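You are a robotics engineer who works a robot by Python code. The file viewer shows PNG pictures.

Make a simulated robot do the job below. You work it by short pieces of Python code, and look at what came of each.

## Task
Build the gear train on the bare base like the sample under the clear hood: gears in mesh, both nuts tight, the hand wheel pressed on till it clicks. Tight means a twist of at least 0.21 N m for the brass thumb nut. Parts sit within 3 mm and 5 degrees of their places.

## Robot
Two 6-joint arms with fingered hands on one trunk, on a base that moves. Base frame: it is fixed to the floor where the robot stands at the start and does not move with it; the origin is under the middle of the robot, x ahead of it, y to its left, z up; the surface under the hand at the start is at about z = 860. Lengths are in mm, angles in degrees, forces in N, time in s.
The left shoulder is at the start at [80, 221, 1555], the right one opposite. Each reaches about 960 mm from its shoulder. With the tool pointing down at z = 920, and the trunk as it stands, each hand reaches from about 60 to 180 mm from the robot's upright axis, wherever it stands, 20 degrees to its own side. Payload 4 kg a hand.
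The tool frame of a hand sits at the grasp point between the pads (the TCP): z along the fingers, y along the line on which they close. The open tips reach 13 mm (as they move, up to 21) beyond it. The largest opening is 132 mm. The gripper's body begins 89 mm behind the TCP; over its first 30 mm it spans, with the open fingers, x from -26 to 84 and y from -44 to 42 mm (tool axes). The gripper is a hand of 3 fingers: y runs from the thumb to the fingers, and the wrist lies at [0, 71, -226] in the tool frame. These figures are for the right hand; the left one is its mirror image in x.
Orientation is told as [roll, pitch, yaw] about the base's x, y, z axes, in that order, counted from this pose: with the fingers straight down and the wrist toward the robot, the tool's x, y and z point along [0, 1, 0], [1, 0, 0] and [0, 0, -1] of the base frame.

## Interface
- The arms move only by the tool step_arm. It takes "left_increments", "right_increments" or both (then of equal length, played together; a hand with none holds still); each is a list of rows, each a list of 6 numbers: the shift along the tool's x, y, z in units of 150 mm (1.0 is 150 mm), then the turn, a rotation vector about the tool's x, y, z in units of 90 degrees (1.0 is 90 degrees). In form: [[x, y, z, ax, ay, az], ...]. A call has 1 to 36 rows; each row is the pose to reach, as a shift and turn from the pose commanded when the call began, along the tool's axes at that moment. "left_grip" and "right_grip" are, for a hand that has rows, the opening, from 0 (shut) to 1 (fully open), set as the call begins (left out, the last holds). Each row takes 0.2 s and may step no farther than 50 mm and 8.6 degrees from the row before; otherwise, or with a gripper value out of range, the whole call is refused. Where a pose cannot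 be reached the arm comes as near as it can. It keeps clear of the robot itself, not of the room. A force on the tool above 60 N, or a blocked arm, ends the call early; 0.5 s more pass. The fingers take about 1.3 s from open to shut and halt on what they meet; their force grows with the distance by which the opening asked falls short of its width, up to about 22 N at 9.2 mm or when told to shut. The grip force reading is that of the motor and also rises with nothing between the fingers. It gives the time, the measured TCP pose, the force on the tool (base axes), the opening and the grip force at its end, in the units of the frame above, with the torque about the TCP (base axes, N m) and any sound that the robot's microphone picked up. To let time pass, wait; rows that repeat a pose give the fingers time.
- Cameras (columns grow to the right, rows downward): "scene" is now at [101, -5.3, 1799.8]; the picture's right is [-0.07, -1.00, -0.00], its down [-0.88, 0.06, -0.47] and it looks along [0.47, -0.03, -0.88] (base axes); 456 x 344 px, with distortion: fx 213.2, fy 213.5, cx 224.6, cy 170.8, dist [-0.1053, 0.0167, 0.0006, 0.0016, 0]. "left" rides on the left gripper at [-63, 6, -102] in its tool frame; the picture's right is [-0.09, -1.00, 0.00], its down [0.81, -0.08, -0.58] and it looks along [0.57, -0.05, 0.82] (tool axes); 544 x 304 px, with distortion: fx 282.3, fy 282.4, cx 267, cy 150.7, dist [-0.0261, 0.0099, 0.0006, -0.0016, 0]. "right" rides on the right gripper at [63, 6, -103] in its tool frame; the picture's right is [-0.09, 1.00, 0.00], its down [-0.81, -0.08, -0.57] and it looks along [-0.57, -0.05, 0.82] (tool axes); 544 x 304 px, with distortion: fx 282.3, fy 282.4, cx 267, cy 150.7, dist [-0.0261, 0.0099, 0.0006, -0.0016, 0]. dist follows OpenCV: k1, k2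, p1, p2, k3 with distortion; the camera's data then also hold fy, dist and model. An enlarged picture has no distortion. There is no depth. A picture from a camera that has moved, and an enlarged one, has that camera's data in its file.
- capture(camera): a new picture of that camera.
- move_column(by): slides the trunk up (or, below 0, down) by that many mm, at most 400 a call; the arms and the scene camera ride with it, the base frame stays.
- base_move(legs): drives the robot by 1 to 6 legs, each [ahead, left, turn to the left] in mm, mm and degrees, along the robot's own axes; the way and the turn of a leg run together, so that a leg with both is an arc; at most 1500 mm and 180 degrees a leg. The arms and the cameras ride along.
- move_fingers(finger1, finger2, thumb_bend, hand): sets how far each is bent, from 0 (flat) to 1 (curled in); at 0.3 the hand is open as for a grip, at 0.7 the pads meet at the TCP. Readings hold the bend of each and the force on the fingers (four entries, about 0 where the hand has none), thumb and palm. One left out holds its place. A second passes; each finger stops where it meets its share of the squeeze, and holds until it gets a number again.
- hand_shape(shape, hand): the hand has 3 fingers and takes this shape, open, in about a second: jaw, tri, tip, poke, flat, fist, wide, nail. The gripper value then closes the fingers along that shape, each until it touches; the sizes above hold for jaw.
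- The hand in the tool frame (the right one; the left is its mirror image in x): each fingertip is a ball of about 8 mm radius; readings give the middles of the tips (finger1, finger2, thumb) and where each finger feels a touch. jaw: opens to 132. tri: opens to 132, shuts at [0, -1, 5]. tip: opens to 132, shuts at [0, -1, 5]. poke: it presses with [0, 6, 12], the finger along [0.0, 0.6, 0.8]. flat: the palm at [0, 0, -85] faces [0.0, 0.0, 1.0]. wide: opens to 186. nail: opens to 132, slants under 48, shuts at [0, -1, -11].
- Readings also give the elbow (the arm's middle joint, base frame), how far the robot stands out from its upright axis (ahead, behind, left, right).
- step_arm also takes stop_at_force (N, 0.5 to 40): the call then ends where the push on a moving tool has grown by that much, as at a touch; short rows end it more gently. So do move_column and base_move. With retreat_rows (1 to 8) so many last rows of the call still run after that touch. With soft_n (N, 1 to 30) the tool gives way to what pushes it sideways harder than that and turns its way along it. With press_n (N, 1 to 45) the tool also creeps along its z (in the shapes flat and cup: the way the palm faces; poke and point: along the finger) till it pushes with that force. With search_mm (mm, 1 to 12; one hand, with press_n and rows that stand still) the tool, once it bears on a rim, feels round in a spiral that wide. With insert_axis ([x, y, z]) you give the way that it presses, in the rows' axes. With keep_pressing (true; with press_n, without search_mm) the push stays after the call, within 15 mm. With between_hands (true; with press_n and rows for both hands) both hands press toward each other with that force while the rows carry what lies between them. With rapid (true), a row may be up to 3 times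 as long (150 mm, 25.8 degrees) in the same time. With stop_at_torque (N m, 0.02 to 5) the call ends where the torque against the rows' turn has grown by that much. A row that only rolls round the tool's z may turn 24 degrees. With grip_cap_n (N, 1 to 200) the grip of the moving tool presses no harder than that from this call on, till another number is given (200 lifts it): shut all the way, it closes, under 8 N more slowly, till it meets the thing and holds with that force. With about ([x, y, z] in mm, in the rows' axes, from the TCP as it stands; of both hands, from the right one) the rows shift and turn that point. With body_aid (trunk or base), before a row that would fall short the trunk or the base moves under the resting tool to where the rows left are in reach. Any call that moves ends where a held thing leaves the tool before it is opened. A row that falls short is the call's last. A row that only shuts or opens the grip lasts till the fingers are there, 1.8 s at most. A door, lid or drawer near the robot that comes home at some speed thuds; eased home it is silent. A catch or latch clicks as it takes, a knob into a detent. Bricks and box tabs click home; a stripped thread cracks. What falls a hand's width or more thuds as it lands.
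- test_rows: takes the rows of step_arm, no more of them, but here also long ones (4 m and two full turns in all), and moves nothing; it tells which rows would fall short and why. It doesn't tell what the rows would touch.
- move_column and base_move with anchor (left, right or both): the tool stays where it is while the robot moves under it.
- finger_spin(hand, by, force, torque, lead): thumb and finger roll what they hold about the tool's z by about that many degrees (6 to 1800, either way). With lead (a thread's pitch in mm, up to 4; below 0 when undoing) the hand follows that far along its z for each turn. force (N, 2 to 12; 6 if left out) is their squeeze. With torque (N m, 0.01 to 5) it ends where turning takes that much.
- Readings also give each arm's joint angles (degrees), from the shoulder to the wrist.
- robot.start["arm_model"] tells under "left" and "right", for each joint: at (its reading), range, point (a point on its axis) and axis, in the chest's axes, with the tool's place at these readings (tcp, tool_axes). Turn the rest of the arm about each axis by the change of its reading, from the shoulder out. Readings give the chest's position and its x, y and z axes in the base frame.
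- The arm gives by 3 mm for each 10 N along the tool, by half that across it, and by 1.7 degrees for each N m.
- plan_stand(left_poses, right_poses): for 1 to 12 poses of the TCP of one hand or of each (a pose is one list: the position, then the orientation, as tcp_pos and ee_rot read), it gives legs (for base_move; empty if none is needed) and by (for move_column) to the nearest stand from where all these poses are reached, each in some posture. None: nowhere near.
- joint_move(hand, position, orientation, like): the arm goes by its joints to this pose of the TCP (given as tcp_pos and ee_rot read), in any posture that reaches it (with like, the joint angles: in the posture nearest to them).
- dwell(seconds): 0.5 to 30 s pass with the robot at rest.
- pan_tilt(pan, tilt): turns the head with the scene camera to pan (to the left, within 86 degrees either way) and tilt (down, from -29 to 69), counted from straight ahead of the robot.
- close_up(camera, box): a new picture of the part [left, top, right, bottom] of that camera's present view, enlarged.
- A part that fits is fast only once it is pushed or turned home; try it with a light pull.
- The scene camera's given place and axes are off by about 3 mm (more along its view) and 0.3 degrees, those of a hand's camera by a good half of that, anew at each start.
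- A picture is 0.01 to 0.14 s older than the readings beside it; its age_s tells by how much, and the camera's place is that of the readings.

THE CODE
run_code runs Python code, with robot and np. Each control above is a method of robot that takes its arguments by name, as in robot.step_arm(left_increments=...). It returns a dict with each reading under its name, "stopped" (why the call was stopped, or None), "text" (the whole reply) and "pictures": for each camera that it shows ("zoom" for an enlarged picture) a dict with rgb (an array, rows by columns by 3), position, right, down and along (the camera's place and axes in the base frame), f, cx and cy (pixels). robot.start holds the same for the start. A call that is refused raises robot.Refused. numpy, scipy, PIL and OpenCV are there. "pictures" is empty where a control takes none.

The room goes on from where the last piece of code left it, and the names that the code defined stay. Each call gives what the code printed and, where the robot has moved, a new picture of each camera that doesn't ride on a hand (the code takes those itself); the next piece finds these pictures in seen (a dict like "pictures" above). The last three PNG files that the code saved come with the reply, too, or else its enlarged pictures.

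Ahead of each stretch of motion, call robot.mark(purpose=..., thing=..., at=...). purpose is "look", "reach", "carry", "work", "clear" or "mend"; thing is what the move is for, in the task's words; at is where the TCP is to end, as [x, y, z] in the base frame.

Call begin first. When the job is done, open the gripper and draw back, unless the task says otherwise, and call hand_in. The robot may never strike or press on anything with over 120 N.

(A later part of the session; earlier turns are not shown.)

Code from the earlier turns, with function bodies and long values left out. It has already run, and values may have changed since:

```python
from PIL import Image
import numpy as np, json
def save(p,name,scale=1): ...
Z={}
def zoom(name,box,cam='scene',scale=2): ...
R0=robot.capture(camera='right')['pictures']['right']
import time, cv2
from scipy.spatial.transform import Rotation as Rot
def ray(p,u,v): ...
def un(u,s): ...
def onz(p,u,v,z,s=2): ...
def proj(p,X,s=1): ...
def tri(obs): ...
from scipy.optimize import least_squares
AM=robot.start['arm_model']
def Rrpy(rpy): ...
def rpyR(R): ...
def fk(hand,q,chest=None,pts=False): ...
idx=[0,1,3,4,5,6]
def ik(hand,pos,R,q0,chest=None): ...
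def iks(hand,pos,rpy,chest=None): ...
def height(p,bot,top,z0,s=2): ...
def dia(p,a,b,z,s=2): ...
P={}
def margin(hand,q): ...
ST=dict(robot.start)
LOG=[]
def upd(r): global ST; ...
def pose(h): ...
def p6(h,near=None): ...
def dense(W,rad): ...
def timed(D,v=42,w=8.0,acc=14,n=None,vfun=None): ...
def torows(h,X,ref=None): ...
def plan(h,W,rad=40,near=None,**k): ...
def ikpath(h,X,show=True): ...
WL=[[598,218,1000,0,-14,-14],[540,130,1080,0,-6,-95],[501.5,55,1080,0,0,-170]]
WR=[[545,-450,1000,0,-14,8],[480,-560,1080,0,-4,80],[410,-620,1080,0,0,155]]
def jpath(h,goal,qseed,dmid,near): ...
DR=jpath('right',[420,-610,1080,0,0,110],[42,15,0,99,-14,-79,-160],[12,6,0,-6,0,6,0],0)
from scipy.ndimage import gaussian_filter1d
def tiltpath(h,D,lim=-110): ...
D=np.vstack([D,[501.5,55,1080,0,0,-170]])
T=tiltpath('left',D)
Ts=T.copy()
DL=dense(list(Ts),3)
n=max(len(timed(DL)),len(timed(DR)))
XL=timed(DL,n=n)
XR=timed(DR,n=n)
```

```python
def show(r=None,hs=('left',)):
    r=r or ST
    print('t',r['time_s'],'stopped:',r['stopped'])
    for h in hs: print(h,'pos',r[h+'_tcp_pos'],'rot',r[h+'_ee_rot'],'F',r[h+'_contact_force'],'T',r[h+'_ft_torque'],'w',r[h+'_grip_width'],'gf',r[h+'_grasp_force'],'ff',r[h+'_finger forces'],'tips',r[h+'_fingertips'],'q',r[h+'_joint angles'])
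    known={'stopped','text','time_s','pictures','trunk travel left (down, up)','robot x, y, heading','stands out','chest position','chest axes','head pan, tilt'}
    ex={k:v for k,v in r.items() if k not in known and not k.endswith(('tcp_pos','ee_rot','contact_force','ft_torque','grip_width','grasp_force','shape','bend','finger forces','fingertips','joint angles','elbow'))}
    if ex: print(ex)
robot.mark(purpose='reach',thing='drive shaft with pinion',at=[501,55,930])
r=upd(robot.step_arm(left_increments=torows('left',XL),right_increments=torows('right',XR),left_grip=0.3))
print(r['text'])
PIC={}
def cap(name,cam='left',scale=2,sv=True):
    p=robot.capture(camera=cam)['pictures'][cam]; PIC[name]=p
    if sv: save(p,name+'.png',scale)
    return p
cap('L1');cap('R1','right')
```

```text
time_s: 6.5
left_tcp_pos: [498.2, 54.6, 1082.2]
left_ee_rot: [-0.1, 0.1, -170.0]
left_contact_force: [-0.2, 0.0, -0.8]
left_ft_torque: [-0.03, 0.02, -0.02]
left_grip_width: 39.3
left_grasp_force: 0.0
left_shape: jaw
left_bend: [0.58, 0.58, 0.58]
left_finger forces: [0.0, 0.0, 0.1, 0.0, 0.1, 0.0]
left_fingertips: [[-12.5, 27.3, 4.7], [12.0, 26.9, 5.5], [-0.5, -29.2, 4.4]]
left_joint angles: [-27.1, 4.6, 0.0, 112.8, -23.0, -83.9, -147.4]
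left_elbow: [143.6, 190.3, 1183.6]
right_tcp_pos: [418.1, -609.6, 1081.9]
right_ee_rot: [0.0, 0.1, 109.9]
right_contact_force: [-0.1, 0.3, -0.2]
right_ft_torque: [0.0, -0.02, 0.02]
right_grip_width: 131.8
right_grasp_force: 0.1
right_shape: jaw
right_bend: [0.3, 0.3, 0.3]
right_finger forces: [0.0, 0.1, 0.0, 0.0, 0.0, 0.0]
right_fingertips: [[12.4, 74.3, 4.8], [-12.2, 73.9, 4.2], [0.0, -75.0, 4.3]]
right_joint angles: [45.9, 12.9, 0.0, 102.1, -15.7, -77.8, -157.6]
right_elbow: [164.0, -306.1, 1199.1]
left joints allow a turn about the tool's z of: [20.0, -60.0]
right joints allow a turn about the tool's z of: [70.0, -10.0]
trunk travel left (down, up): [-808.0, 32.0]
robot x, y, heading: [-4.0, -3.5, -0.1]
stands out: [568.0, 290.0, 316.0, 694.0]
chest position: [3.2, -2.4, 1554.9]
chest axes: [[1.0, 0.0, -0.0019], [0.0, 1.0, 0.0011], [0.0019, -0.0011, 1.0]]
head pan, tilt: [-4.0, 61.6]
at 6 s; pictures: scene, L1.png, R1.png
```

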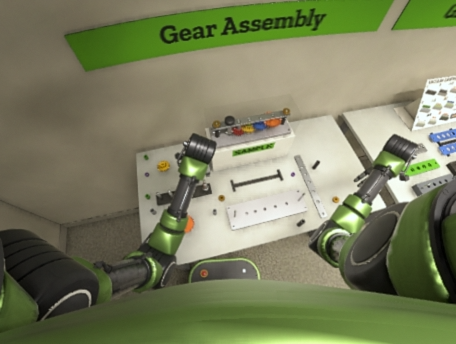

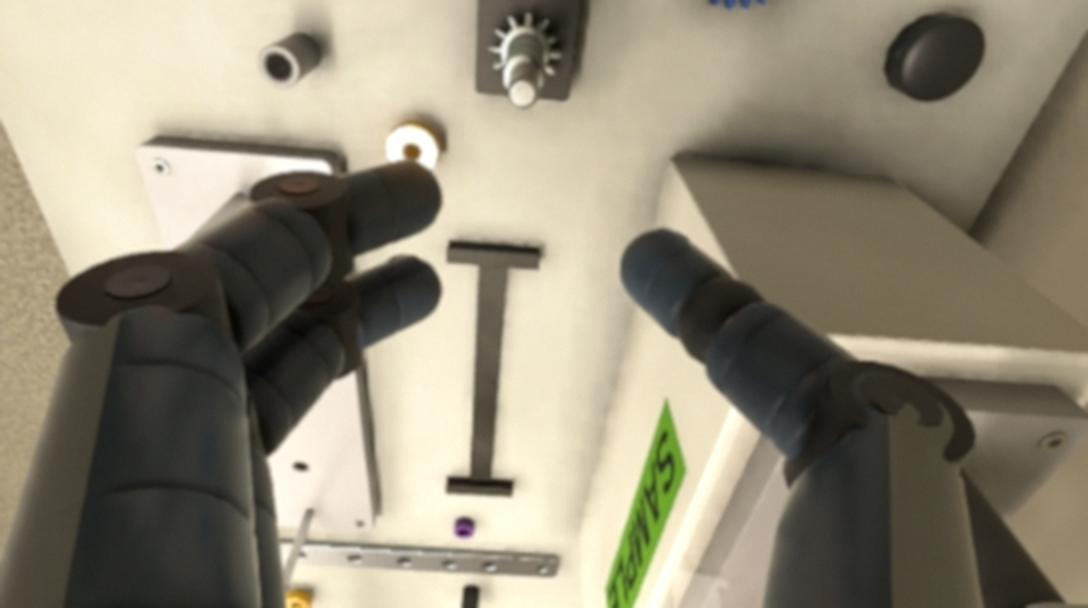

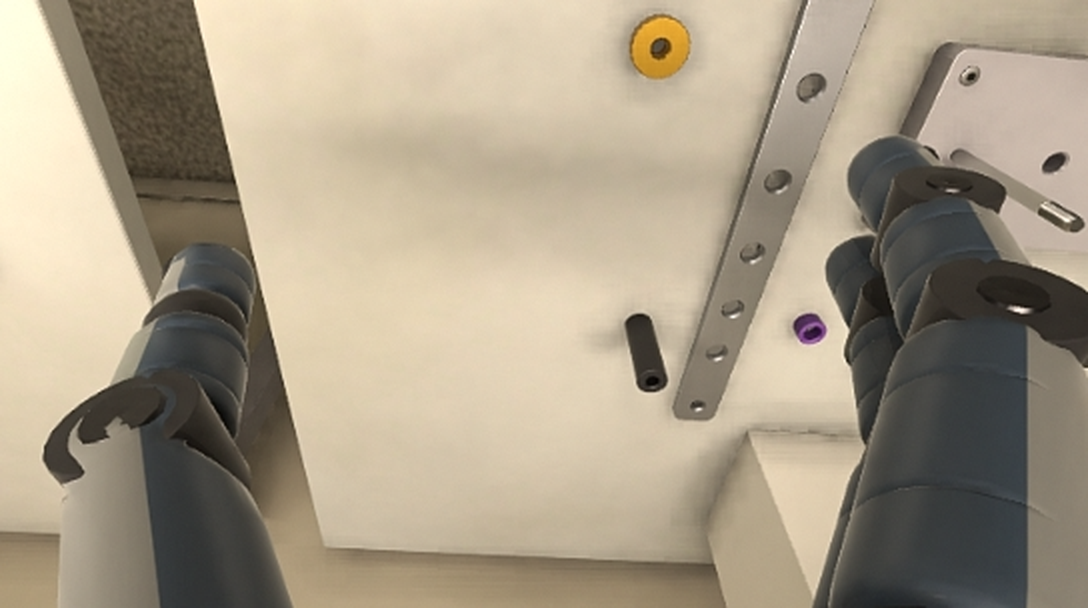

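```python
from scipy.ndimage import map_coordinates, gaussian_filter
from PIL import ImageDraw
SIZE={'scene':(456,344),'left':(544,304),'right':(544,304)}
def zoomat(cam,base,X,span):
    """enlarged picture round 3D point X; span = mm across the short side"""
    uv=proj(base,X)[0]; W,H=SIZE[cam]; d=np.dot(np.array(X)-base['position'],base['along'])
    h=max(H/6.,span*base['f']/d); w=h*W/H
    if w>W: w,h=W,H
    l=np.clip(uv[0]-w/2,0,W-w); t=np.clip(uv[1]-h/2,0,H-h)
    z=robot.close_up(camera=cam,box=[float(l),float(t),float(l+w),float(t+h)])['pictures']['zoom']; z['cam']=cam; return z
def fitc(p,C,r,band=2.5,sign=0,fixr=False,arc=None,it=3,sig=0.8):
    img=gaussian_filter(np.asarray(p['rgb'],float),(sig,sig,0)); C=np.array(C,float)
    th=np.radians(np.arange(0,360,4.)) if arc is None else np.radians(np.arange(arc[0],arc[1],3.))
    U=np.stack([np.cos(th),np.sin(th),0*th],1)
    for k in range(it):
        b=band if k==0 else max(0.6,band*0.5**k); rr=r+np.linspace(-b,b,41)
        X=C+U[:,None,:]*rr[None,:,None]; uv=proj(p,X.reshape(-1,3))
        v=np.stack([map_coordinates(img[...,c],[uv[:,1],uv[:,0]],order=1,mode='nearest') for c in range(3)],-1).reshape(len(th),-1,3)
        g=np.gradient(v,axis=1); m=np.linalg.norm(g,axis=2) if sign==0 else np.maximum(sign*g.sum(2),0)
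        j=np.clip(m.argmax(1),1,39); i=np.arange(len(th)); a_,b_,c_=m[i,j-1],m[i,j],m[i,j+1]
        off=np.clip(0.5*(a_-c_)/np.minimum(a_-2*b_+c_,-1e-9),-1,1); re=rr[j]+off*(rr[1]-rr[0])
        E=C[:2]+U[:,:2]*re[:,None]; w=np.sqrt(np.clip(b_/np.percentile(b_,70),0.02,1))
        f=lambda x:w*(np.linalg.norm(E-x[:2],axis=1)-(r if fixr else x[2]))
        s=least_squares(f,np.r_[C[:2],r],loss='cauchy',f_scale=0.15); C[:2]=s.x[:2]; r=r if fixr else s.x[2]
    return C,r,float(np.mean(np.abs(s.fun/w)<0.3))
def coarse(p,C,radii,rng=8,step=0.5,signs=None):
    img=gaussian_filter(np.asarray(p['rgb'],float),(1,1,0)); C=np.array(C,float)
    R=max(radii)+rng+2; g=np.arange(-R,R+1e-6,0.25); gx,gy=np.meshgrid(g,g)
    uv=proj(p,np.stack([C[0]+gx.ravel(),C[1]+gy.ravel(),np.full(gx.size,C[2])],1))
    top=np.stack([map_coordinates(img[...,c],[uv[:,1],uv[:,0]],order=1,mode='nearest').reshape(gx.shape) for c in range(3)],-1)
    top=np.log(top+25); Gy,Gx=np.gradient(top,axis=(0,1)); th=np.radians(np.arange(0,360,6.))
    o=np.arange(-rng,rng+1e-6,0.25); ox,oy=np.meshgrid(o,o); S=np.zeros(ox.shape)
    for n_,r in enumerate(radii):
        for t in th:
            i=np.round((oy+r*np.sin(t)+R)/0.25).astype(int); j=np.round((ox+r*np.cos(t)+R)/0.25).astype(int)
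            d=Gx[i,j]*np.cos(t)+Gy[i,j]*np.sin(t)
            S+=np.sqrt(np.linalg.norm(d,axis=-1)) if (signs is None or signs[n_]==0) else np.sqrt(np.maximum(signs[n_]*d.sum(-1),0))
    k=np.unravel_index(S.argmax(),S.shape); return C+[ox[k],oy[k],0]
def tile(p,C,rs,label='',span=None,size=220):
    span=span or 3.4*max(rs); uv=proj(p,C)[0]; d=np.dot(np.array(C)-p['position'],p['along']); h=span*p['f']/d/2
    k=size/(2*h); M=np.array([[k,0,size/2-k*uv[0]],[0,k,size/2-k*uv[1]]])
    im=Image.fromarray(cv2.warpAffine(np.asarray(p['rgb'],np.uint8),M,(size,size),flags=cv2.INTER_CUBIC)); dr=ImageDraw.Draw(im)
    for r in rs:
        th=np.radians(np.arange(0,360,12.)); q=(proj(p,C+r*np.stack([np.cos(th),np.sin(th),0*th],1))-uv)*k+size/2
        for x,y in q: dr.ellipse([x-.9,y-.9,x+.9,y+.9],fill=(0,255,255))
    dr.text((3,2),label,fill=(255,0,0)); return im
def sheet(tiles,name,cols=6):
    s=tiles[0].size[0]; rows=(len(tiles)+cols-1)//cols; im=Image.new('RGB',(s*min(cols,len(tiles)),s*rows))
    for i,t in enumerate(tiles): im.paste(t,((i%cols)*s,(i//cols)*s))
    im.save(name)
S1=cap('S1','scene',sv=False)
for n,uv in dict(c1=(70,385),c2=(118,567),c3=(762,218),c4=(837,387)).items(): P[n]=onz(Z['b'],*uv,880)
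b0=np.array([645,-423.5,872]); b6=np.array([343.6,-472,872]); 
for i,s in enumerate([0,55,95,140,190,245,305]): P['b%d'%i]=b0+(b6-b0)*s/305
P['nutR']=onz(PIC['R1'],660,47,876)+[3,-3,0]
RAD={}
for n in P:
    RAD[n]=([6.2,9.3] if n[:4] in('grey','gree','purp') else [6.2,11.5] if n in('red','blue','yellow') else [6.2,12.5] if n=='orange' else [4.7,10] if n[:2]=='so' else [4.8,16] if n[:3]=='nut' else [7.5] if n[0]=='h' or n in('b1','b2','b3','b4','b5') else [6] if n in('b0','b6') else [5.3] if n[0]=='c' else [5.5] if n[:5] in('shaft','drive') else None)
OBS=[] # (picture, name, pixel)
def measure(cam,base,names,rng=7,rec=True,pics=None,size=200,which=0):
    T=[];out={}
    for n in names:
        p=pics[n] if pics else zoomat(cam,base,P[n],3.4*max(RAD[n])+2*rng)
        C=coarse(p,P[n],RAD[n],rng); C,r,q=fitc(p,C,RAD[n][which],band=1.0)
        out[n]=(p,C,r,q); T.append(tile(p,C,[r],'%s r%.1f q%.2f'%(n,r,q),span=3*max(RAD[n]),size=size))
    return out,T
names=[n for n in P if RAD[n] and n not in('drive','shaft1','shaft2')]
MS1,T=measure('scene',S1,names,size=170); sheet(T,'ms1.png',7)
for n,(p,C,r,q) in MS1.items(): print(n,C,round(r,2),round(q,2))
```

```text
shaft3 [475.2  213.59 948.  ] 5.38 0.66
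shaft4 [466.53 263.   948.  ] 5.58 0.66
blue [582.96 141.45 888.  ] 6.13 0.4
orange [348.4 146.5 888. ] 6.26 0.53
red [255.36 285.54 888.  ] 6.2 0.48
yellow [645.4  266.57 888.  ] 6.04 0.64
greyA [386.22  18.1  900.  ] 6.49 0.83
greyB [405.06 295.32 900.  ] 6.42 0.73
greenA [701.61 361.12 886.  ] 6.21 0.68
greenB [482.49 330.24 886.  ] 6.28 0.61
purpleL [604.   347.34 874.  ] 6.38 0.64
purpleR [ 553.97 -376.25  874.  ] 6.18 0.59
so1 [ 585.39 -496.58  922.  ] 4.22 0.63
so2 [ 305.86 -351.39  922.  ] 5.11 0.64
nutL [454.29 -15.77 876.  ] 5.33 0.57
h1 [ 369.63 -122.01  880.  ] 6.46 0.8
h2 [ 376.53 -161.35  880.  ] 6.42 0.8
h3 [ 384.28 -205.89  880.  ] 6.47 0.7
h4 [ 392.95 -254.83  880.  ] 6.39 0.77
h5 [ 402.45 -309.28  880.  ] 6.48 0.77
c1 [400.23 -45.42 880.  ] 4.84 0.56
c2 [308.84 -55.16 880.  ] 5.68 0.48
c3 [ 457.58 -377.15  880.  ] 5.32 0.69
c4 [ 374.34 -391.15  880.  ] 5.53 0.8
b0 [ 642.83 -423.07  872.  ] 5.07 0.47
b1 [ 589.95 -432.62  872.  ] 7.8 0.61
b2 [ 550.37 -438.99  872.  ] 7.87 0.63
b3 [ 506.1 -446.   872. ] 7.72 0.68
b4 [ 456.82 -454.3   872.  ] 7.78 0.61
b5 [ 402.27 -462.84  872.  ] 7.72 0.63
b6 [ 343.44 -472.71  872.  ] 5.95 0.71
nutR [ 404.83 -553.73  876.  ] 5.13 0.62
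at 6 s; pictures: ms1.png
```

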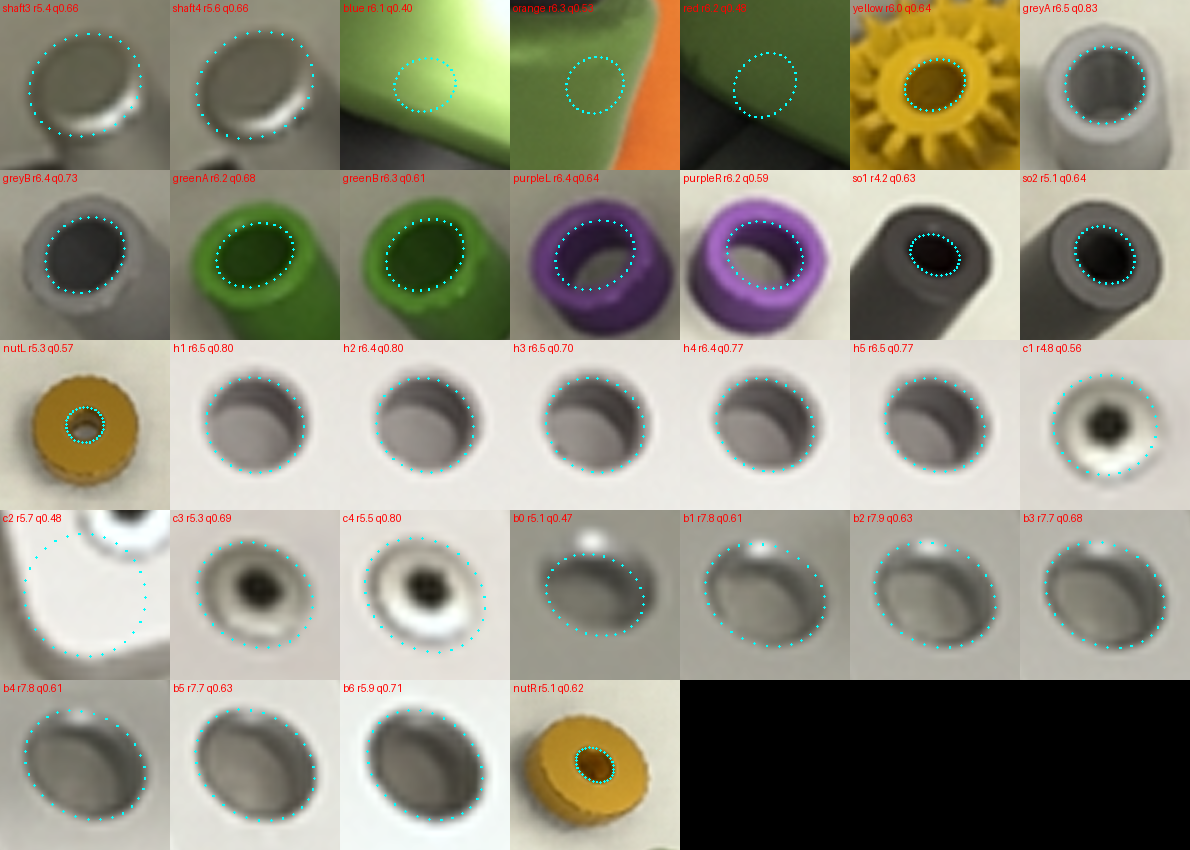

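```python
def rec(M,names,cam,tag):
    for n in names:
        p,C,r,q=M[n]; OBS.append(dict(cam=cam,tag=tag,n=n,o=np.array(p['position'],float),R=np.stack([p['right'],p['down'],p['along']],1).astype(float),C=C.copy(),r=r))
rec(MS1,[n for n in MS1 if n not in('blue','orange','red','c2','b0','c1')],'scene','S1')
for n in MS1:
    if n not in('blue','orange','red','c2','b0'): P[n]=MS1[n][1].copy()
RAD['drive']=[5.8]
ML1,T1=measure('left',PIC['L1'],['drive','greyA','c2','purpleR','b1','b2','b3'],size=170)
MR1,T2=measure('right',PIC['R1'],['nutR','b0','b1','b2','b3','b4','b5','so1','purpleR','c4','h5'],size=170,rng=9)
ML0,T3=measure('left',None,['yellow','greenA','purpleL','greenB','greyB','shaft4'],pics=dict(yellow=Z['Lz1'],greenA=Z['Lz1'],purpleL=Z['Lz1'],greenB=Z['Lz2'],greyB=Z['Lz2'],shaft4=Z['Lz2']),size=170,rng=9)
MR0,T4=measure('right',None,['purpleR','b0','b1','b2','b3','so1','c3'],pics=dict(purpleR=Z['Rz1'],b0=Z['Rz1'],b1=Z['Rz1'],b2=Z['Rz1'],b3=Z['Rz1'],so1=Z['Rz1'],c3=R0),size=170,rng=9)
sheet(T1+T2+T3+T4,'m2.png',7)
for tag,M in(('L1',ML1),('R1',MR1),('L0',ML0),('R0',MR0)):
    for n,(p,C,r,q) in M.items(): print(tag,n,C,C-P[n],round(r,2),round(q,2))
```

```text
L1 drive [493.02  60.73 970.  ] [-8.5   5.97  0.  ] 5.55 0.59
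L1 greyA [380.27  23.42 900.  ] [-5.95  5.32  0.  ] 6.13 1.0
L1 c2 [310.16 -55.94 880.  ] [-6.76  4.12  0.  ] 4.08 0.66
L1 purpleR [ 547.3  -370.12  874.  ] [-6.66  6.13  0.  ] 7.4 0.54
L1 b1 [ 588.01 -432.21  872.  ] [-1.93  0.42  0.  ] 7.37 0.44
L1 b2 [ 548.   -439.44  872.  ] [-2.38 -0.45  0.  ] 7.34 0.34
L1 b3 [ 503.62 -446.54  872.  ] [-2.48 -0.54  0.  ] 7.22 0.51
R1 nutR [ 396.99 -549.45  876.  ] [-7.84  4.27  0.  ] 5.33 1.0
R1 b0 [ 642.73 -431.22  872.  ] [-2.27 -7.72  0.  ] 6.83 0.58
R1 b1 [ 579.52 -433.06  872.  ] [-10.42  -0.44   0.  ] 6.86 0.61
R1 b2 [ 539.94 -438.7   872.  ] [-10.43   0.29   0.  ] 7.78 0.89
R1 b3 [ 496.5  -445.89  872.  ] [-9.61  0.11  0.  ] 7.81 0.93
R1 b4 [ 448.11 -453.88  872.  ] [-8.71  0.42  0.  ] 7.81 0.99
R1 b5 [ 394.85 -462.8   872.  ] [-7.42  0.04  0.  ] 7.81 0.99
R1 so1 [ 575.56 -492.31  922.  ] [-9.83  4.27  0.  ] 5.31 0.81
R1 purpleR [ 543.48 -376.05  874.  ] [-10.48   0.2    0.  ] 6.13 1.0
R1 c4 [ 366.86 -389.2   880.  ] [-7.48  1.95  0.  ] 4.82 0.91
R1 h5 [ 394.62 -309.62  880.  ] [-7.83 -0.34  0.  ] 7.17 0.87
L0 yellow [639.1  268.52 888.  ] [-6.3   1.95  0.  ] 5.86 0.93
L0 greenA [693.46 361.97 886.  ] [-8.14  0.85  0.  ] 5.86 0.88
L0 purpleL [598.08 348.96 874.  ] [-5.92  1.62  0.  ] 5.82 0.76
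L0 greenB [478.89 332.03 886.  ] [-3.6   1.79  0.  ] 5.91 0.87
L0 greyB [407.39 296.34 900.  ] [2.33 1.02 0.  ] 6.09 0.58
L0 shaft4 [469.42 266.94 948.  ] [2.89 3.94 0.  ] 6.03 0.5
R0 purpleR [ 549.29 -371.59  874.  ] [-4.68  4.66  0.  ] 7.17 0.97
R0 b0 [ 638.37 -417.5   872.  ] [-6.63  6.    0.  ] 5.97 0.87
R0 b1 [ 585.27 -426.49  872.  ] [-4.68  6.14  0.  ] 7.72 0.96
R0 b2 [ 546.6  -432.86  872.  ] [-3.77  6.12  0.  ] 7.67 0.86
R0 b3 [ 503.04 -440.21  872.  ] [-3.06  5.79  0.  ] 7.66 0.86
R0 so1 [ 580.27 -488.9   922.  ] [-5.12  7.67  0.  ] 4.33 0.7
R0 c3 [ 452.64 -372.18  880.  ] [-4.94  4.97  0.  ] 4.76 0.61
at 6 s; pictures: m2.png
```

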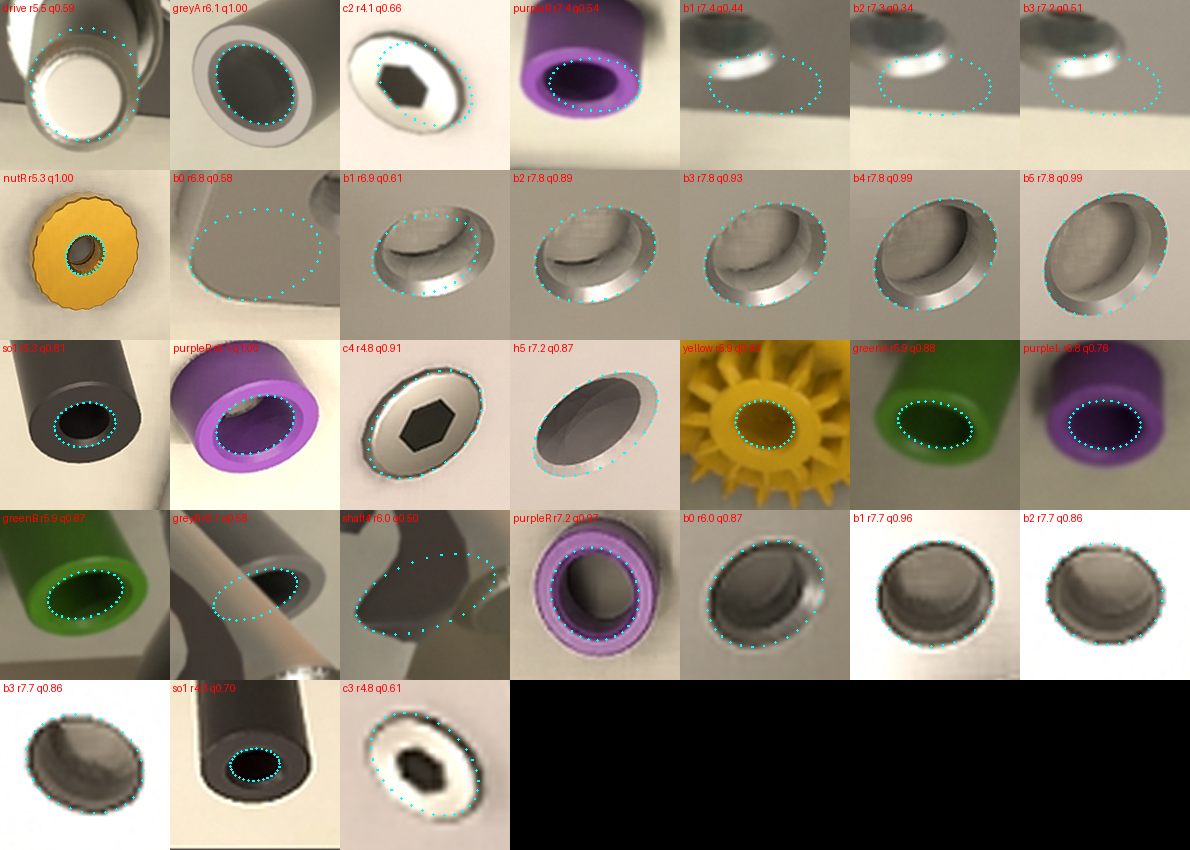

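```python
def refit(M,n,r,d=(0,0),band=1.0,rng=3,sign=0,z=None,**k):
    p,C,_,_=M[n]; C=np.array(C)+[d[0],d[1],0]
    if z is not None:
        o=np.array(p['position']); C=o+(C-o)*(z-o[2])/(C[2]-o[2])
    if rng: C=coarse(p,C,[r],rng,signs=[sign])
    C,r,q=fitc(p,C,r,band=band,sign=sign,**k); M[n]=(p,C,r,q); return tile(p,C,[r],'%s r%.1f q%.2f'%(n,r,q),span=max(18,3*r),size=170)
T=[refit(ML1,'drive',4.4,sign=-1),refit(ML1,'c2',4.8,sign=-1),refit(ML1,'purpleR',6.1,sign=1),refit(MR1,'b1',7.8),refit(MR0,'so1',5.3)]
for n in('b1','b2','b3'): T.append(refit(ML1,n,7.7,d=(-4,8),rng=5))
T.append(refit(MR1,'b0',6,d=(-9,7),rng=4))
robot.mark(purpose='reach',thing='drive shaft with pinion',at=[494,60,930])
r=upd(robot.move_column(by=-80)); show(hs=('left','right')); print(r['chest position'])
cap('L2');cap('R2','right',sv=False)
sheet(T,'m3.png',7)
```

```text
t 8.0 stopped: None
left pos [499.3, 54.8, 1002.8] rot [-0.1, 0.1, -170.1] F [0.0, -0.3, -0.6] T [-0.01, -0.01, 0.02] w 39.3 gf 0.1 ff [0.0, 0.0, 0.0, 0.0, 0.0, 0.0] tips [[-12.5, 27.3, 4.7], [12.0, 26.9, 5.5], [-0.5, -29.2, 4.4]] q [-27.1, 4.7, 0.0, 112.8, -23.0, -84.0, -147.5]
right pos [418.6, -610.4, 1001.9] rot [0.0, 0.1, 109.9] F [0.4, -0.3, 0.4] T [0.03, 0.01, 0.03] w 131.8 gf 0.0 ff [0.1, 0.0, 0.0, 0.1, 0.1, 0.0] tips [[12.4, 74.3, 4.8], [-12.2, 73.9, 4.2], [0.0, -75.0, 4.3]] q [45.9, 12.9, 0.0, 102.3, -15.6, -78.0, -157.7]
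[1.9, -2.3, 1474.4]
at 8 s; pictures: scene, L2.png, m3.png
```

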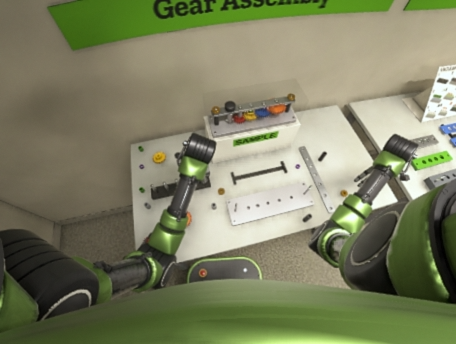

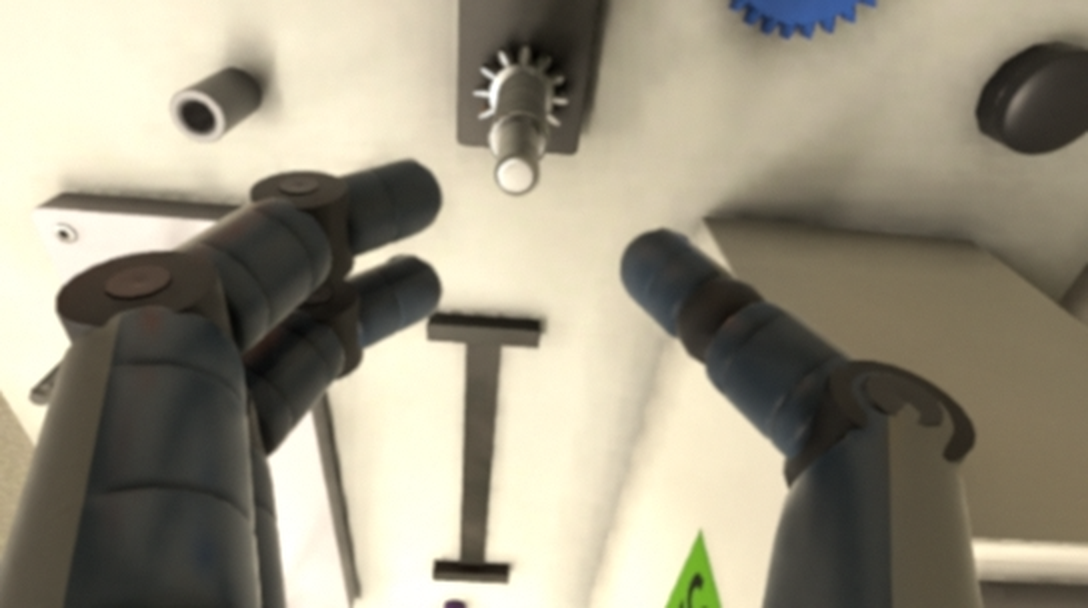

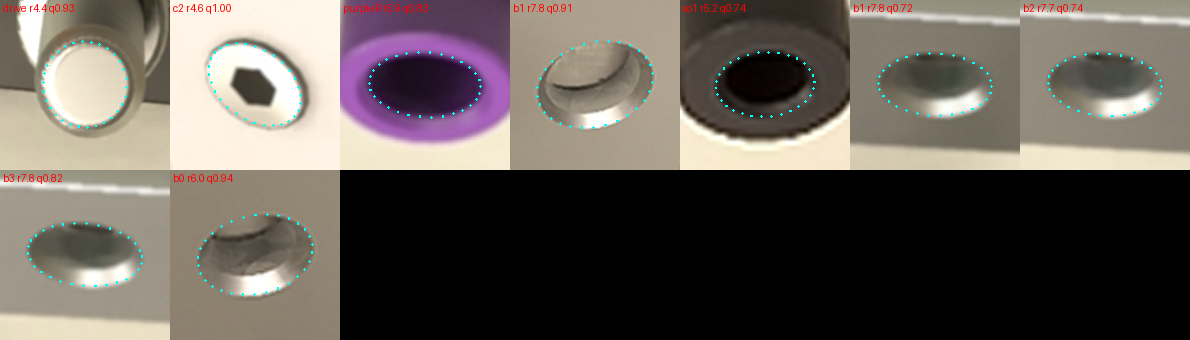

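```python
rec(ML1,['drive','greyA','c2','purpleR','b1','b2','b3'],'left','L1')
rec(MR1,['nutR','b0','b1','b2','b3','b4','b5','so1','purpleR','c4','h5'],'right','R1')
rec(ML0,['yellow','greenA','purpleL','greenB'],'left','L0')
rec(MR0,['purpleR','b0','b1','b2','b3','so1','c3'],'right','R0')
Pold=dict(P)
for n in ML1: P[n]=ML1[n][1].copy()
RAD['drive']=[4.4];RAD['c2']=[4.6]
ML2,T1=measure('left',PIC['L2'],['drive','greyA','c2'],size=170,rng=4)
for n in MR1: P[n]=MR1[n][1].copy()
RAD['b0']=[6];RAD['so1']=[5.3,10];RAD['nutR']=[5.3]
for i in range(1,6):RAD['b%d'%i]=[7.8]
MR2,T2=measure('right',PIC['R2'],['nutR','b0','b1','b2','b3','b4','so1','purpleR'],size=170,rng=4)
sheet(T1+T2,'m4.png',7)
for tag,M in(('L2',ML2),('R2',MR2)):
    for n,(p,C,r,q) in M.items(): print(tag,n,C,C-P[n],round(r,2),round(q,2))
z=zoomat('left',PIC['L2'],[493,60,930],75); Z['drv']=z; save(z,'drv.png',2)
```

```text
L2 drive [492.58  59.69 970.  ] [0.08 0.38 0.  ] 4.17 0.84
L2 greyA [380.96  23.57 900.  ] [0.69 0.14 0.  ] 6.09 1.0
L2 c2 [308.43 -57.02 880.  ] [ 0.12 -0.68  0.  ] 4.74 1.0
R2 nutR [ 398.93 -549.87  876.  ] [ 1.93 -0.42  0.  ] 5.34 1.0
R2 b0 [ 632.15 -424.84  872.  ] [ 0.53 -1.49  0.  ] 5.95 0.88
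R2 b1 [ 579.46 -433.59  872.  ] [ 0.84 -1.38  0.  ] 7.75 0.9
R2 b2 [ 541.02 -440.02  872.  ] [ 1.08 -1.32  0.  ] 7.76 0.93
R2 b3 [ 497.78 -447.14  872.  ] [ 1.29 -1.25  0.  ] 7.76 0.91
R2 b4 [ 449.8  -454.89  872.  ] [ 1.69 -1.01  0.  ] 7.79 0.59
R2 so1 [ 576.8  -493.13  922.  ] [ 1.24 -0.82  0.  ] 5.33 0.86
R2 purpleR [ 544.57 -377.37  874.  ] [ 1.09 -1.32  0.  ] 6.14 0.63
at 8 s; pictures: m4.png, drv.png
```

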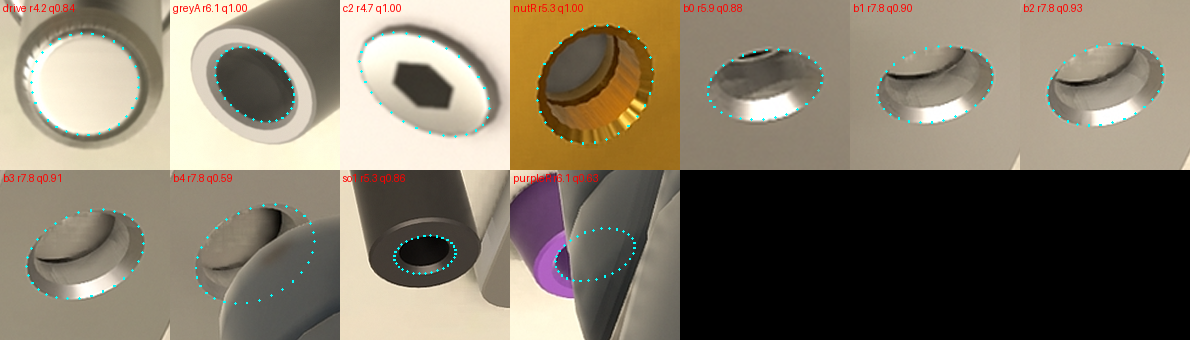

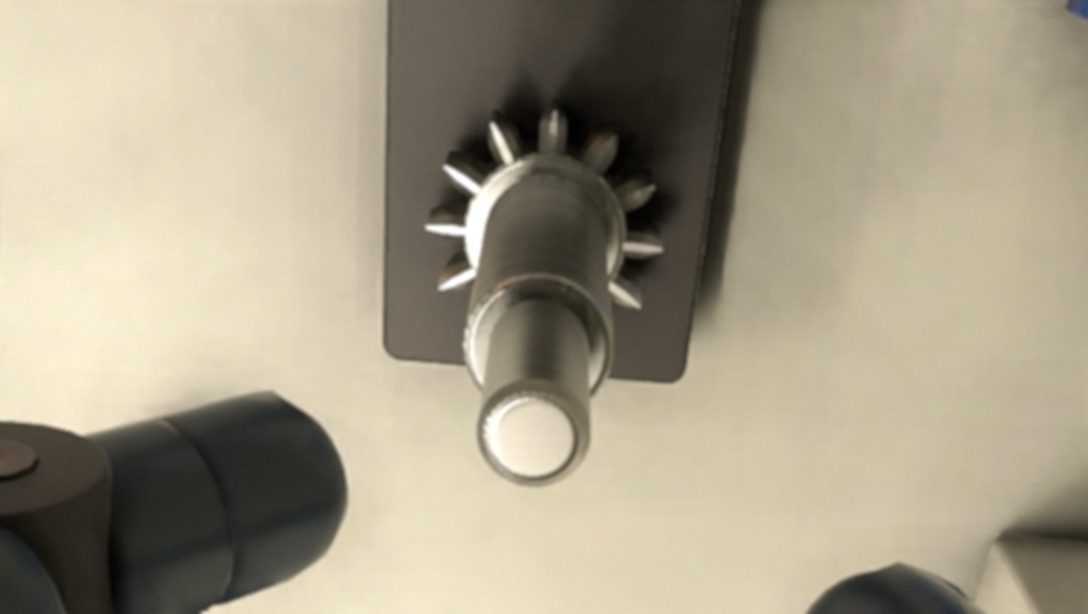

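```python
rec(ML2,['drive','greyA','c2'],'left','L2'); rec(MR2,['nutR','b0','b1','b2','b3','so1'],'right','R2')
CAMS=['scene','left','right']
def zgroup(n):
    if n[0]=='b' and n[1].isdigit(): return 'bridge'
    if n[0]=='h' and n[1].isdigit(): return 'base'
    if n[0]=='c' and n[1].isdigit(): return 'screw'
    for g in('grey','green','purple','so','nut','shaft'):
        if n.startswith(g): return g
    if n in('red','blue','yellow'): return 'gear'
    return n
def bundle(verbose=True,extra=None):
    global CAL,BP
    ns=sorted({o['n'] for o in OBS}); gs=sorted({zgroup(n) for n in ns}); tags=sorted({o['tag'] for o in OBS})
    init={n:np.mean([o['C'] for o in OBS if o['n']==n],0) for n in ns}
    gz={g:np.mean([init[n][2] for n in ns if zgroup(n)==g]) for g in gs}
    x0=np.r_[np.zeros(18),np.zeros(6*len(tags)),np.ravel([init[n][:2] for n in ns]),[gz[g] for g in gs]]
    i1=18+6*len(tags); i2=i1+2*len(ns)
    ci=np.array([CAMS.index(o['cam']) for o in OBS]); ti=np.array([tags.index(o['tag']) for o in OBS]); ni=np.array([ns.index(o['n']) for o in OBS]); gi=np.array([gs.index(zgroup(n)) for n in ns])
    O=np.array([o['o'] for o in OBS]); RR=np.array([o['R'] for o in OBS]); c=np.einsum('nij,ni->nj',RR,np.array([o['C'] for o in OBS])-O); uv=c[:,:2]/c[:,2:]
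    sg=np.array([0.5 if o['cam']=='scene' else 0.12+0.0004*cc for o,cc in zip(OBS,c[:,2])])
    def pts(x): return np.c_[x[i1:i2].reshape(-1,2),x[i2:][gi]]
    def res(x):
        cal=x[:18].reshape(3,6); tn=x[18:i1].reshape(-1,6); X=pts(x); d=cal[ci]+tn[ti]
        y=np.einsum('nij,ni->nj',RR,X[ni]-O)-d[:,:3]; y=Rot.from_rotvec(-np.radians(d[:,3:])).apply(y)
        return (y[:,:2]/y[:,2:]-uv)*c[:,2:]
    def f(x):
        cal=x[:18].reshape(3,6); tn=x[18:i1].reshape(-1,6); X=dict(zip(ns,pts(x)))
        pr=cal/np.array([[3,3,5,.3,.3,.3],[1.7,1.7,2.5,.17,.17,.17],[1.7,1.7,2.5,.17,.17,.17]])
        e=[(np.linalg.norm(X['b0']-X['b5'])-245)/0.5,(np.linalg.norm(X['h1']-X['h5'])-190)/0.5,(X['c4'][2]-X['h5'][2]-0.3)/0.5]
        if extra: e+=extra(X)
        return np.r_[(res(x)/sg[:,None]).ravel(),pr.ravel(),(tn/[.25,.25,.25,.07,.07,.07]).ravel(),(x[i2:]-x0[i2:])/15,e]
    s=least_squares(f,x0,loss='soft_l1',f_scale=2); CAL=dict(zip(CAMS,s.x[:18].reshape(3,6))); BP=dict(zip(ns,pts(s.x)))
    sd=np.sqrt(np.diag(np.linalg.inv(s.jac.T@s.jac)))
    if verbose:
        for i,cn in enumerate(CAMS): print(cn,CAL[cn],'sd',sd[6*i:6*i+6])
        print({g:(round(v,1),round(e,1)) for g,v,e in zip(gs,s.x[i2:],sd[i2:])})
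        print('rms',np.sqrt(np.mean((res(s.x)/sg[:,None])**2)),[(o['tag'],o['n'],np.round(e,1).tolist()) for o,e,q in zip(OBS,res(s.x),sg) if np.abs(e).max()>2.2*q])
        if verbose>1:
            for i,n in enumerate(ns): print(n,BP[n],sd[i1+2*i:i1+2*i+2])
            for t,v in zip(tags,s.x[18:i1].reshape(-1,6)): print(t,v)
bundle(2)
```

```text
scene [-1.63  0.32 -1.3  -0.36 -0.1  -0.16] sd [2.42 2.48 1.59 0.15 0.14 0.09]
left [ 1.05  0.26  0.19  0.03  0.15 -0.11] sd [1.06 0.99 1.32 0.12 0.12 0.1 ]
right [-0.95 -0.09 -0.44 -0.29  0.12  0.06] sd [0.66 0.94 1.28 0.11 0.11 0.09]
{'base': (np.float64(878.5), np.float64(1.5)), 'bridge': (np.float64(868.9), np.float64(1.5)), 'drive': (np.float64(966.2), np.float64(2.9)), 'gear': (np.float64(884.8), np.float64(2.0)), 'green': (np.float64(883.6), np.float64(1.5)), 'grey': (np.float64(895.5), np.float64(1.9)), 'nut': (np.float64(876.3), np.float64(1.7)), 'purple': (np.float64(871.9), np.float64(1.5)), 'screw': (np.float64(879.3), np.float64(1.5)), 'shaft': (np.float64(948.0), np.float64(15.0)), 'so': (np.float64(921.9), np.float64(1.5))}
rms 0.25442879360132675 []
b0 [ 639.09 -419.59  868.89] [0.42 0.38]
b1 [ 584.84 -428.82  868.89] [0.4  0.36]
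b2 [ 545.37 -435.47  868.89] [0.39 0.36]
b3 [ 501.02 -442.93  868.89] [0.39 0.38]
b4 [ 451.75 -451.32  868.89] [0.43 0.45]
b5 [ 397.57 -460.52  868.89] [0.42 0.48]
b6 [ 338.75 -470.66  868.89] [0.67 0.74]
c2 [310.09 -57.36 879.25] [0.93 0.76]
c3 [ 451.39 -372.86  879.25] [0.53 0.46]
c4 [ 369.02 -387.7   879.25] [0.49 0.56]
drive [494.26  58.39 966.22] [0.84 0.99]
greenA [692.86 365.3  883.64] [0.91 1.03]
greenB [475.12 334.4  883.64] [0.82 0.82]
greyA [380.49  21.64 895.52] [0.53 0.56]
greyB [398.54 299.91 895.52] [0.79 0.81]
h1 [ 363.43 -119.03  878.49] [0.67 0.63]
h2 [ 370.42 -158.19  878.49] [0.67 0.71]
h3 [ 378.3  -202.71  878.49] [0.66 0.71]
h4 [ 387.12 -251.63  878.49] [0.66 0.7 ]
h5 [ 397.16 -306.2   878.49] [0.53 0.59]
nutL [446.84 -12.22 876.31] [0.76 0.67]
nutR [ 399.35 -549.39  876.31] [0.4  0.44]
purpleL [596.09 351.4  871.9 ] [0.78 0.89]
purpleR [ 548.36 -372.48  871.9 ] [0.42 0.38]
shaft3 [467.48 216.81 948.  ] [6.59 3.98]
shaft4 [458.69 266.14 948.  ] [6.44 4.84]
so1 [ 579.47 -491.44  921.89] [0.38 0.35]
so2 [ 300.4  -348.22  921.89] [0.67 0.81]
yellow [638.16 271.   884.81] [0.93 1.05]
L0 [-0.01  0.   -0.04 -0.01 -0.01 -0.01]
L1 [ 0.03  0.07  0.03 -0.01  0.02 -0.04]
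L2 [ 0.   -0.07  0.02  0.02  0.01  0.02]
R0 [-0.04 -0.1   0.14  0.02 -0.   -0.01]
R1 [-0.16  0.22  0.03 -0.11 -0.05  0.01]
R2 [ 0.18 -0.1  -0.18  0.03  0.08  0.01]
S1 [-0.01  0.   -0.   -0.02 -0.01 -0.01]
at 8 s; pictures: none, as the robot has not moved
```

```python
def cp(p,cam=None):
    cam=cam or p['cam']; raw=p.get('raw') or (np.array(p['position'],float),np.stack([p['right'],p['down'],p['along']],1).astype(float))
    o,R=raw; d=CAL[cam]; q=dict(p); q['raw']=raw; q['cam']=cam
    R2=R@Rot.from_rotvec(np.radians(d[3:])).as_matrix(); q['position']=o+R@d[:3]; q['right'],q['down'],q['along']=R2.T
    return q
def cap(name=None,cam='left',scale=2,sv=True):
    p=cp(robot.capture(camera=cam)['pictures'][cam],cam)
    if cam!='scene': p['tcp']=pose(cam)
    if name:
        PIC[name]=p
        if sv: save(p,name+'.png',scale)
    return p
_zoomat=zoomat
def zoomat(cam,base,X,span):
    z=cp(_zoomat(cam,base,X,span),cam)
    if cam!='scene': z['tcp']=pose(cam)
    return z
def rec(M,names,cam,tag,rename={}):
    for n in names:
        p,C,r,q=M[n]; R2=np.stack([p['right'],p['down'],p['along']],1); c=R2.T@(C-p['position'])
        o,R=p.get('raw') or (np.array(p['position'],float),R2)
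        OBS.append(dict(cam=cam,tag=tag,n=rename.get(n,n),o=o,R=R,C=o+R@c,r=r))
def go(h,W,grip=None,rad=40,near=None,extra=0,test=True,**k):
    pk={a:k.pop(a) for a in('v','w','acc','vfun','n') if a in k}
    X=plan(h,W,rad=rad,near=near,**pk)
    if extra: X=np.vstack([X]+[X[-1:]]*extra)
    assert len(X)<=36,len(X)
    rows=torows(h,X)
    if test:
        t=robot.test_rows(**{h+'_increments':rows})['text']
        if 'every row is in reach' not in t: print(t); raise Exception('short')
    a={h+'_increments':rows}
    if grip is not None: a[h+'_grip']=grip
    r=upd(robot.step_arm(**a,**k))
    if r['stopped']: print('STOPPED',r['stopped'])
    return r
def grip(h,val,n=1,**k):
    r=upd(robot.step_arm(**{h+'_increments':[[0]*6]*n,h+'_grip':val},**k)); return r
def tcpfor(C,yaw,off=(0,0),z=None):
    R=Rrpy([0,0,yaw]); p=np.array(C,float)-R@np.array([off[0],off[1],0.])
    if z is not None: p[2]=z
    return np.r_[p,0,0,yaw]
def yoff(r): return -0.75+((r+8)-np.sqrt((r+8)**2-144))/2
def intool(h,X):
    p,R=pose(h); return R.T@(np.array(X)-p)
for n in BP: P[n]=BP[n].copy()
g=tcpfor(P['drive'],-170.3,(0,yoff(9)),930); print(g)
go('left',[np.r_[g[:2],975,g[3:]],g],rad=15,v=30,acc=10); show()
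p=cap('L3'); print(intool('left',P['drive']))
```

```text
[ 495.97   58.68  930.      0.      0.   -170.3 ]
t 9.8 stopped: None
left pos [494.0, 59.0, 927.4] rot [-0.1, 0.0, -170.0] F [0.4, 0.4, 1.0] T [-0.03, -0.02, -0.02] w 39.3 gf 0.0 ff [0.0, 0.1, 0.0, 0.0, 0.1, 0.0] tips [[-12.5, 27.3, 4.7], [12.0, 26.9, 5.5], [-0.5, -29.2, 4.4]] q [-26.7, 1.0, 0.0, 104.3, -23.8, -72.7, -142.9]
{"left joints allow a turn about the tool's z of": [20.0, -70.0]}
[  0.58  -0.15 -38.82]
at 10 s; pictures: scene, L3.png
```

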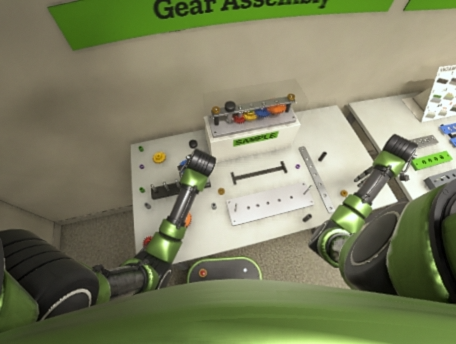

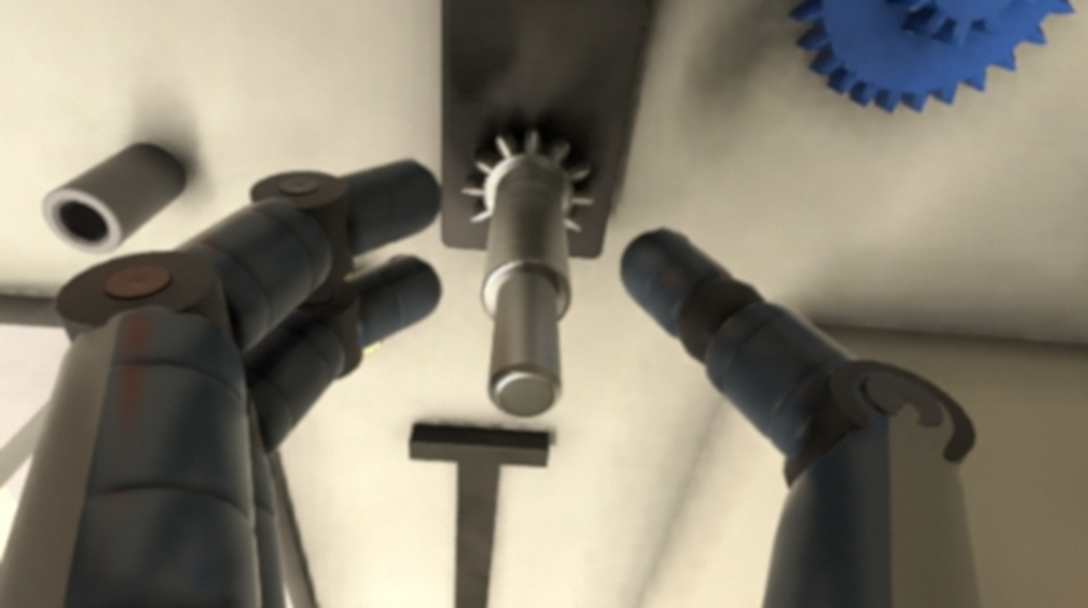

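```python
ML3,T=measure('left',PIC['L3'],['drive','greyA'],size=200,rng=3)
T.append(refit(ML3,'drive',4.1,sign=1,rng=2))
for n,(p,C,r,q) in ML3.items(): print(n,C,C-P[n],r,q)
z=zoomat('left',PIC['L3'],[494,58.4,935],85); Z['drv3']=z
def overlay(p,circs,name,scale=2,pts=()):
    im=Image.fromarray(np.asarray(p['rgb'],np.uint8)); im=im.resize((im.width*scale,im.height*scale),Image.LANCZOS); dr=ImageDraw.Draw(im)
    for c in circs:
        C,r=c[0],c[1]; Rm=c[2] if len(c)>2 else np.eye(3)
        th=np.radians(np.arange(0,360,10.)); q=proj(p,np.array(C)+r*np.stack([np.cos(th),np.sin(th),0*th],1)@Rm.T,scale)
        for x,y in q: dr.ellipse([x-1.2,y-1.2,x+1.2,y+1.2],fill=(0,255,255))
    for X in pts:
        x,y=proj(p,X,scale)[0]; dr.line([x-6,y,x+6,y],fill=(255,0,255)); dr.line([x,y-6,x,y+6],fill=(255,0,255))
    im.save(name)
D0=P['drive']
overlay(z,[(D0,4.1),(np.r_[D0[:2],938],9),(np.r_[D0[:2],889],17.5)],'drv3.png'); sheet(T,'m5.png')
```

```text
drive [496.24  57.76 966.22] [ 1.98 -0.63  0.  ] 4.492854758233341 0.8666666666666667
greyA [382.2   22.02 895.52] [1.7  0.38 0.  ] 6.179474889124506 1.0
at 10 s; pictures: drv3.png, m5.png
```

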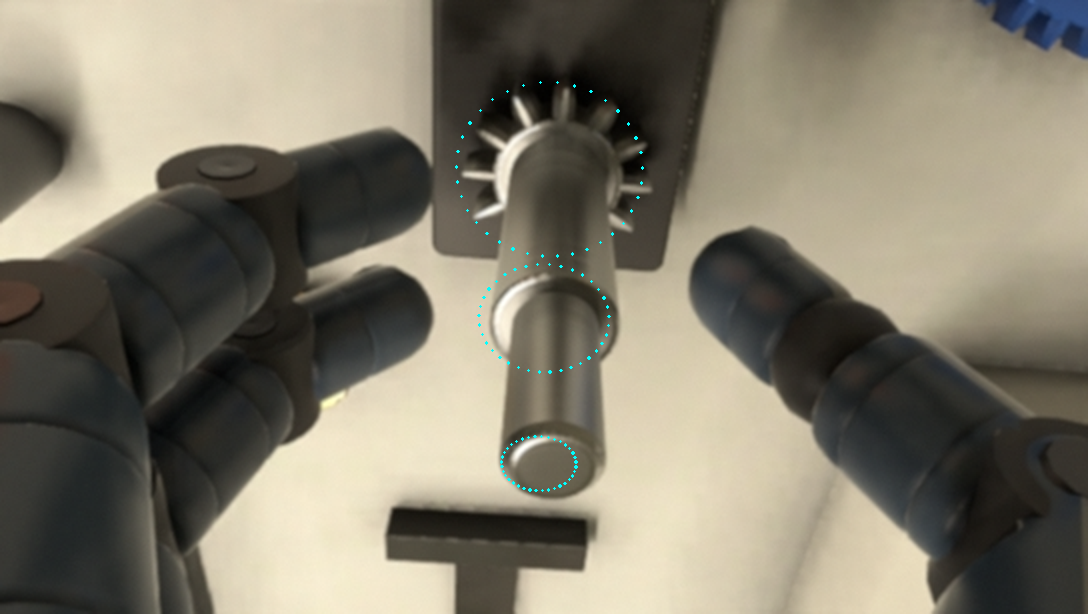

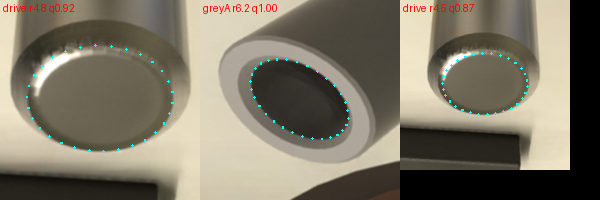

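```python
for s in [robot.start]+LOG:
    C=np.array(s['chest axes']).T; C0=np.array(robot.start['chest axes']).T
    p,R=fk('left',s['left_joint angles'],[0,0,0]); p=C@C0.T@p+np.array(s['chest position'])
    print(s['time_s'],s['left_tcp_pos'],s['left_ee_rot'],'fk-read',p-np.array(s['left_tcp_pos']),s['chest position'],s['chest axes'][0],s['robot x, y, heading'],s['right_tcp_pos'],s['right_ee_rot'])
print(intool('left',ML3['drive'][1]))
R3=cap('R3','right',sv=False)
MR3,T2=measure('right',R3,['nutR','b1','b2','b3','so1'],size=170,rng=4)
for n,(p,C,r,q) in MR3.items(): print(n,C-P[n],round(r,2),round(q,2))
for k in('L1','L2','L3'):
    p=PIC[k]; print(k,(p.get('raw') or [p['position']])[0])
```

```text
0.0 [602.2, 220.7, 940.2] [0.0, 0.1, 0.0] fk-read [-3.78 -0.2   3.34] [5.5, -1.1, 1555.7] [1.0, 0.0, -0.0035] [-4.0, -3.5, -0.1] [569.0, -398.7, 941.9] [0.1, 0.2, 0.0]
6.5 [498.2, 54.6, 1082.2] [-0.1, 0.1, -170.0] fk-read [-2.86 -0.14  1.34] [3.2, -2.4, 1554.9] [1.0, 0.0, -0.0019] [-4.0, -3.5, -0.1] [418.1, -609.6, 1081.9] [0.0, 0.1, 109.9]
8.0 [499.3, 54.8, 1002.8] [-0.1, 0.1, -170.1] fk-read [-5.06 -0.22  0.78] [1.9, -2.3, 1474.4] [1.0, 0.0, -0.0022] [-4.0, -3.5, -0.1] [418.6, -610.4, 1001.9] [0.0, 0.1, 109.9]
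9.8 [494.0, 59.0, 927.4] [-0.1, 0.0, -170.0] fk-read [-3.36  0.54  2.15] [1.4, -2.1, 1474.5] [1.0, 0.0, -0.0018] [-4.0, -3.5, -0.1] [417.7, -609.1, 1001.4] [0.0, 0.1, 109.9]
[  1.54  -1.99 -38.82]
nutR [0.1  0.95 0.  ] 5.38 0.99
b1 [1.   1.25 0.  ] 7.98 0.94
b2 [0.8  1.16 0.  ] 7.97 0.91
b3 [0.62 1.09 0.  ] 7.97 0.96
so1 [1.14 1.19 0.  ] 5.46 0.84
L1 [ 481.8  115.2 1184.8]
L2 [ 482.2  115.1 1105. ]
L3 [ 479.3  119.8 1031.1]
at 10 s; pictures: 109_zoom.png, 110_zoom.png, 111_zoom.png
```

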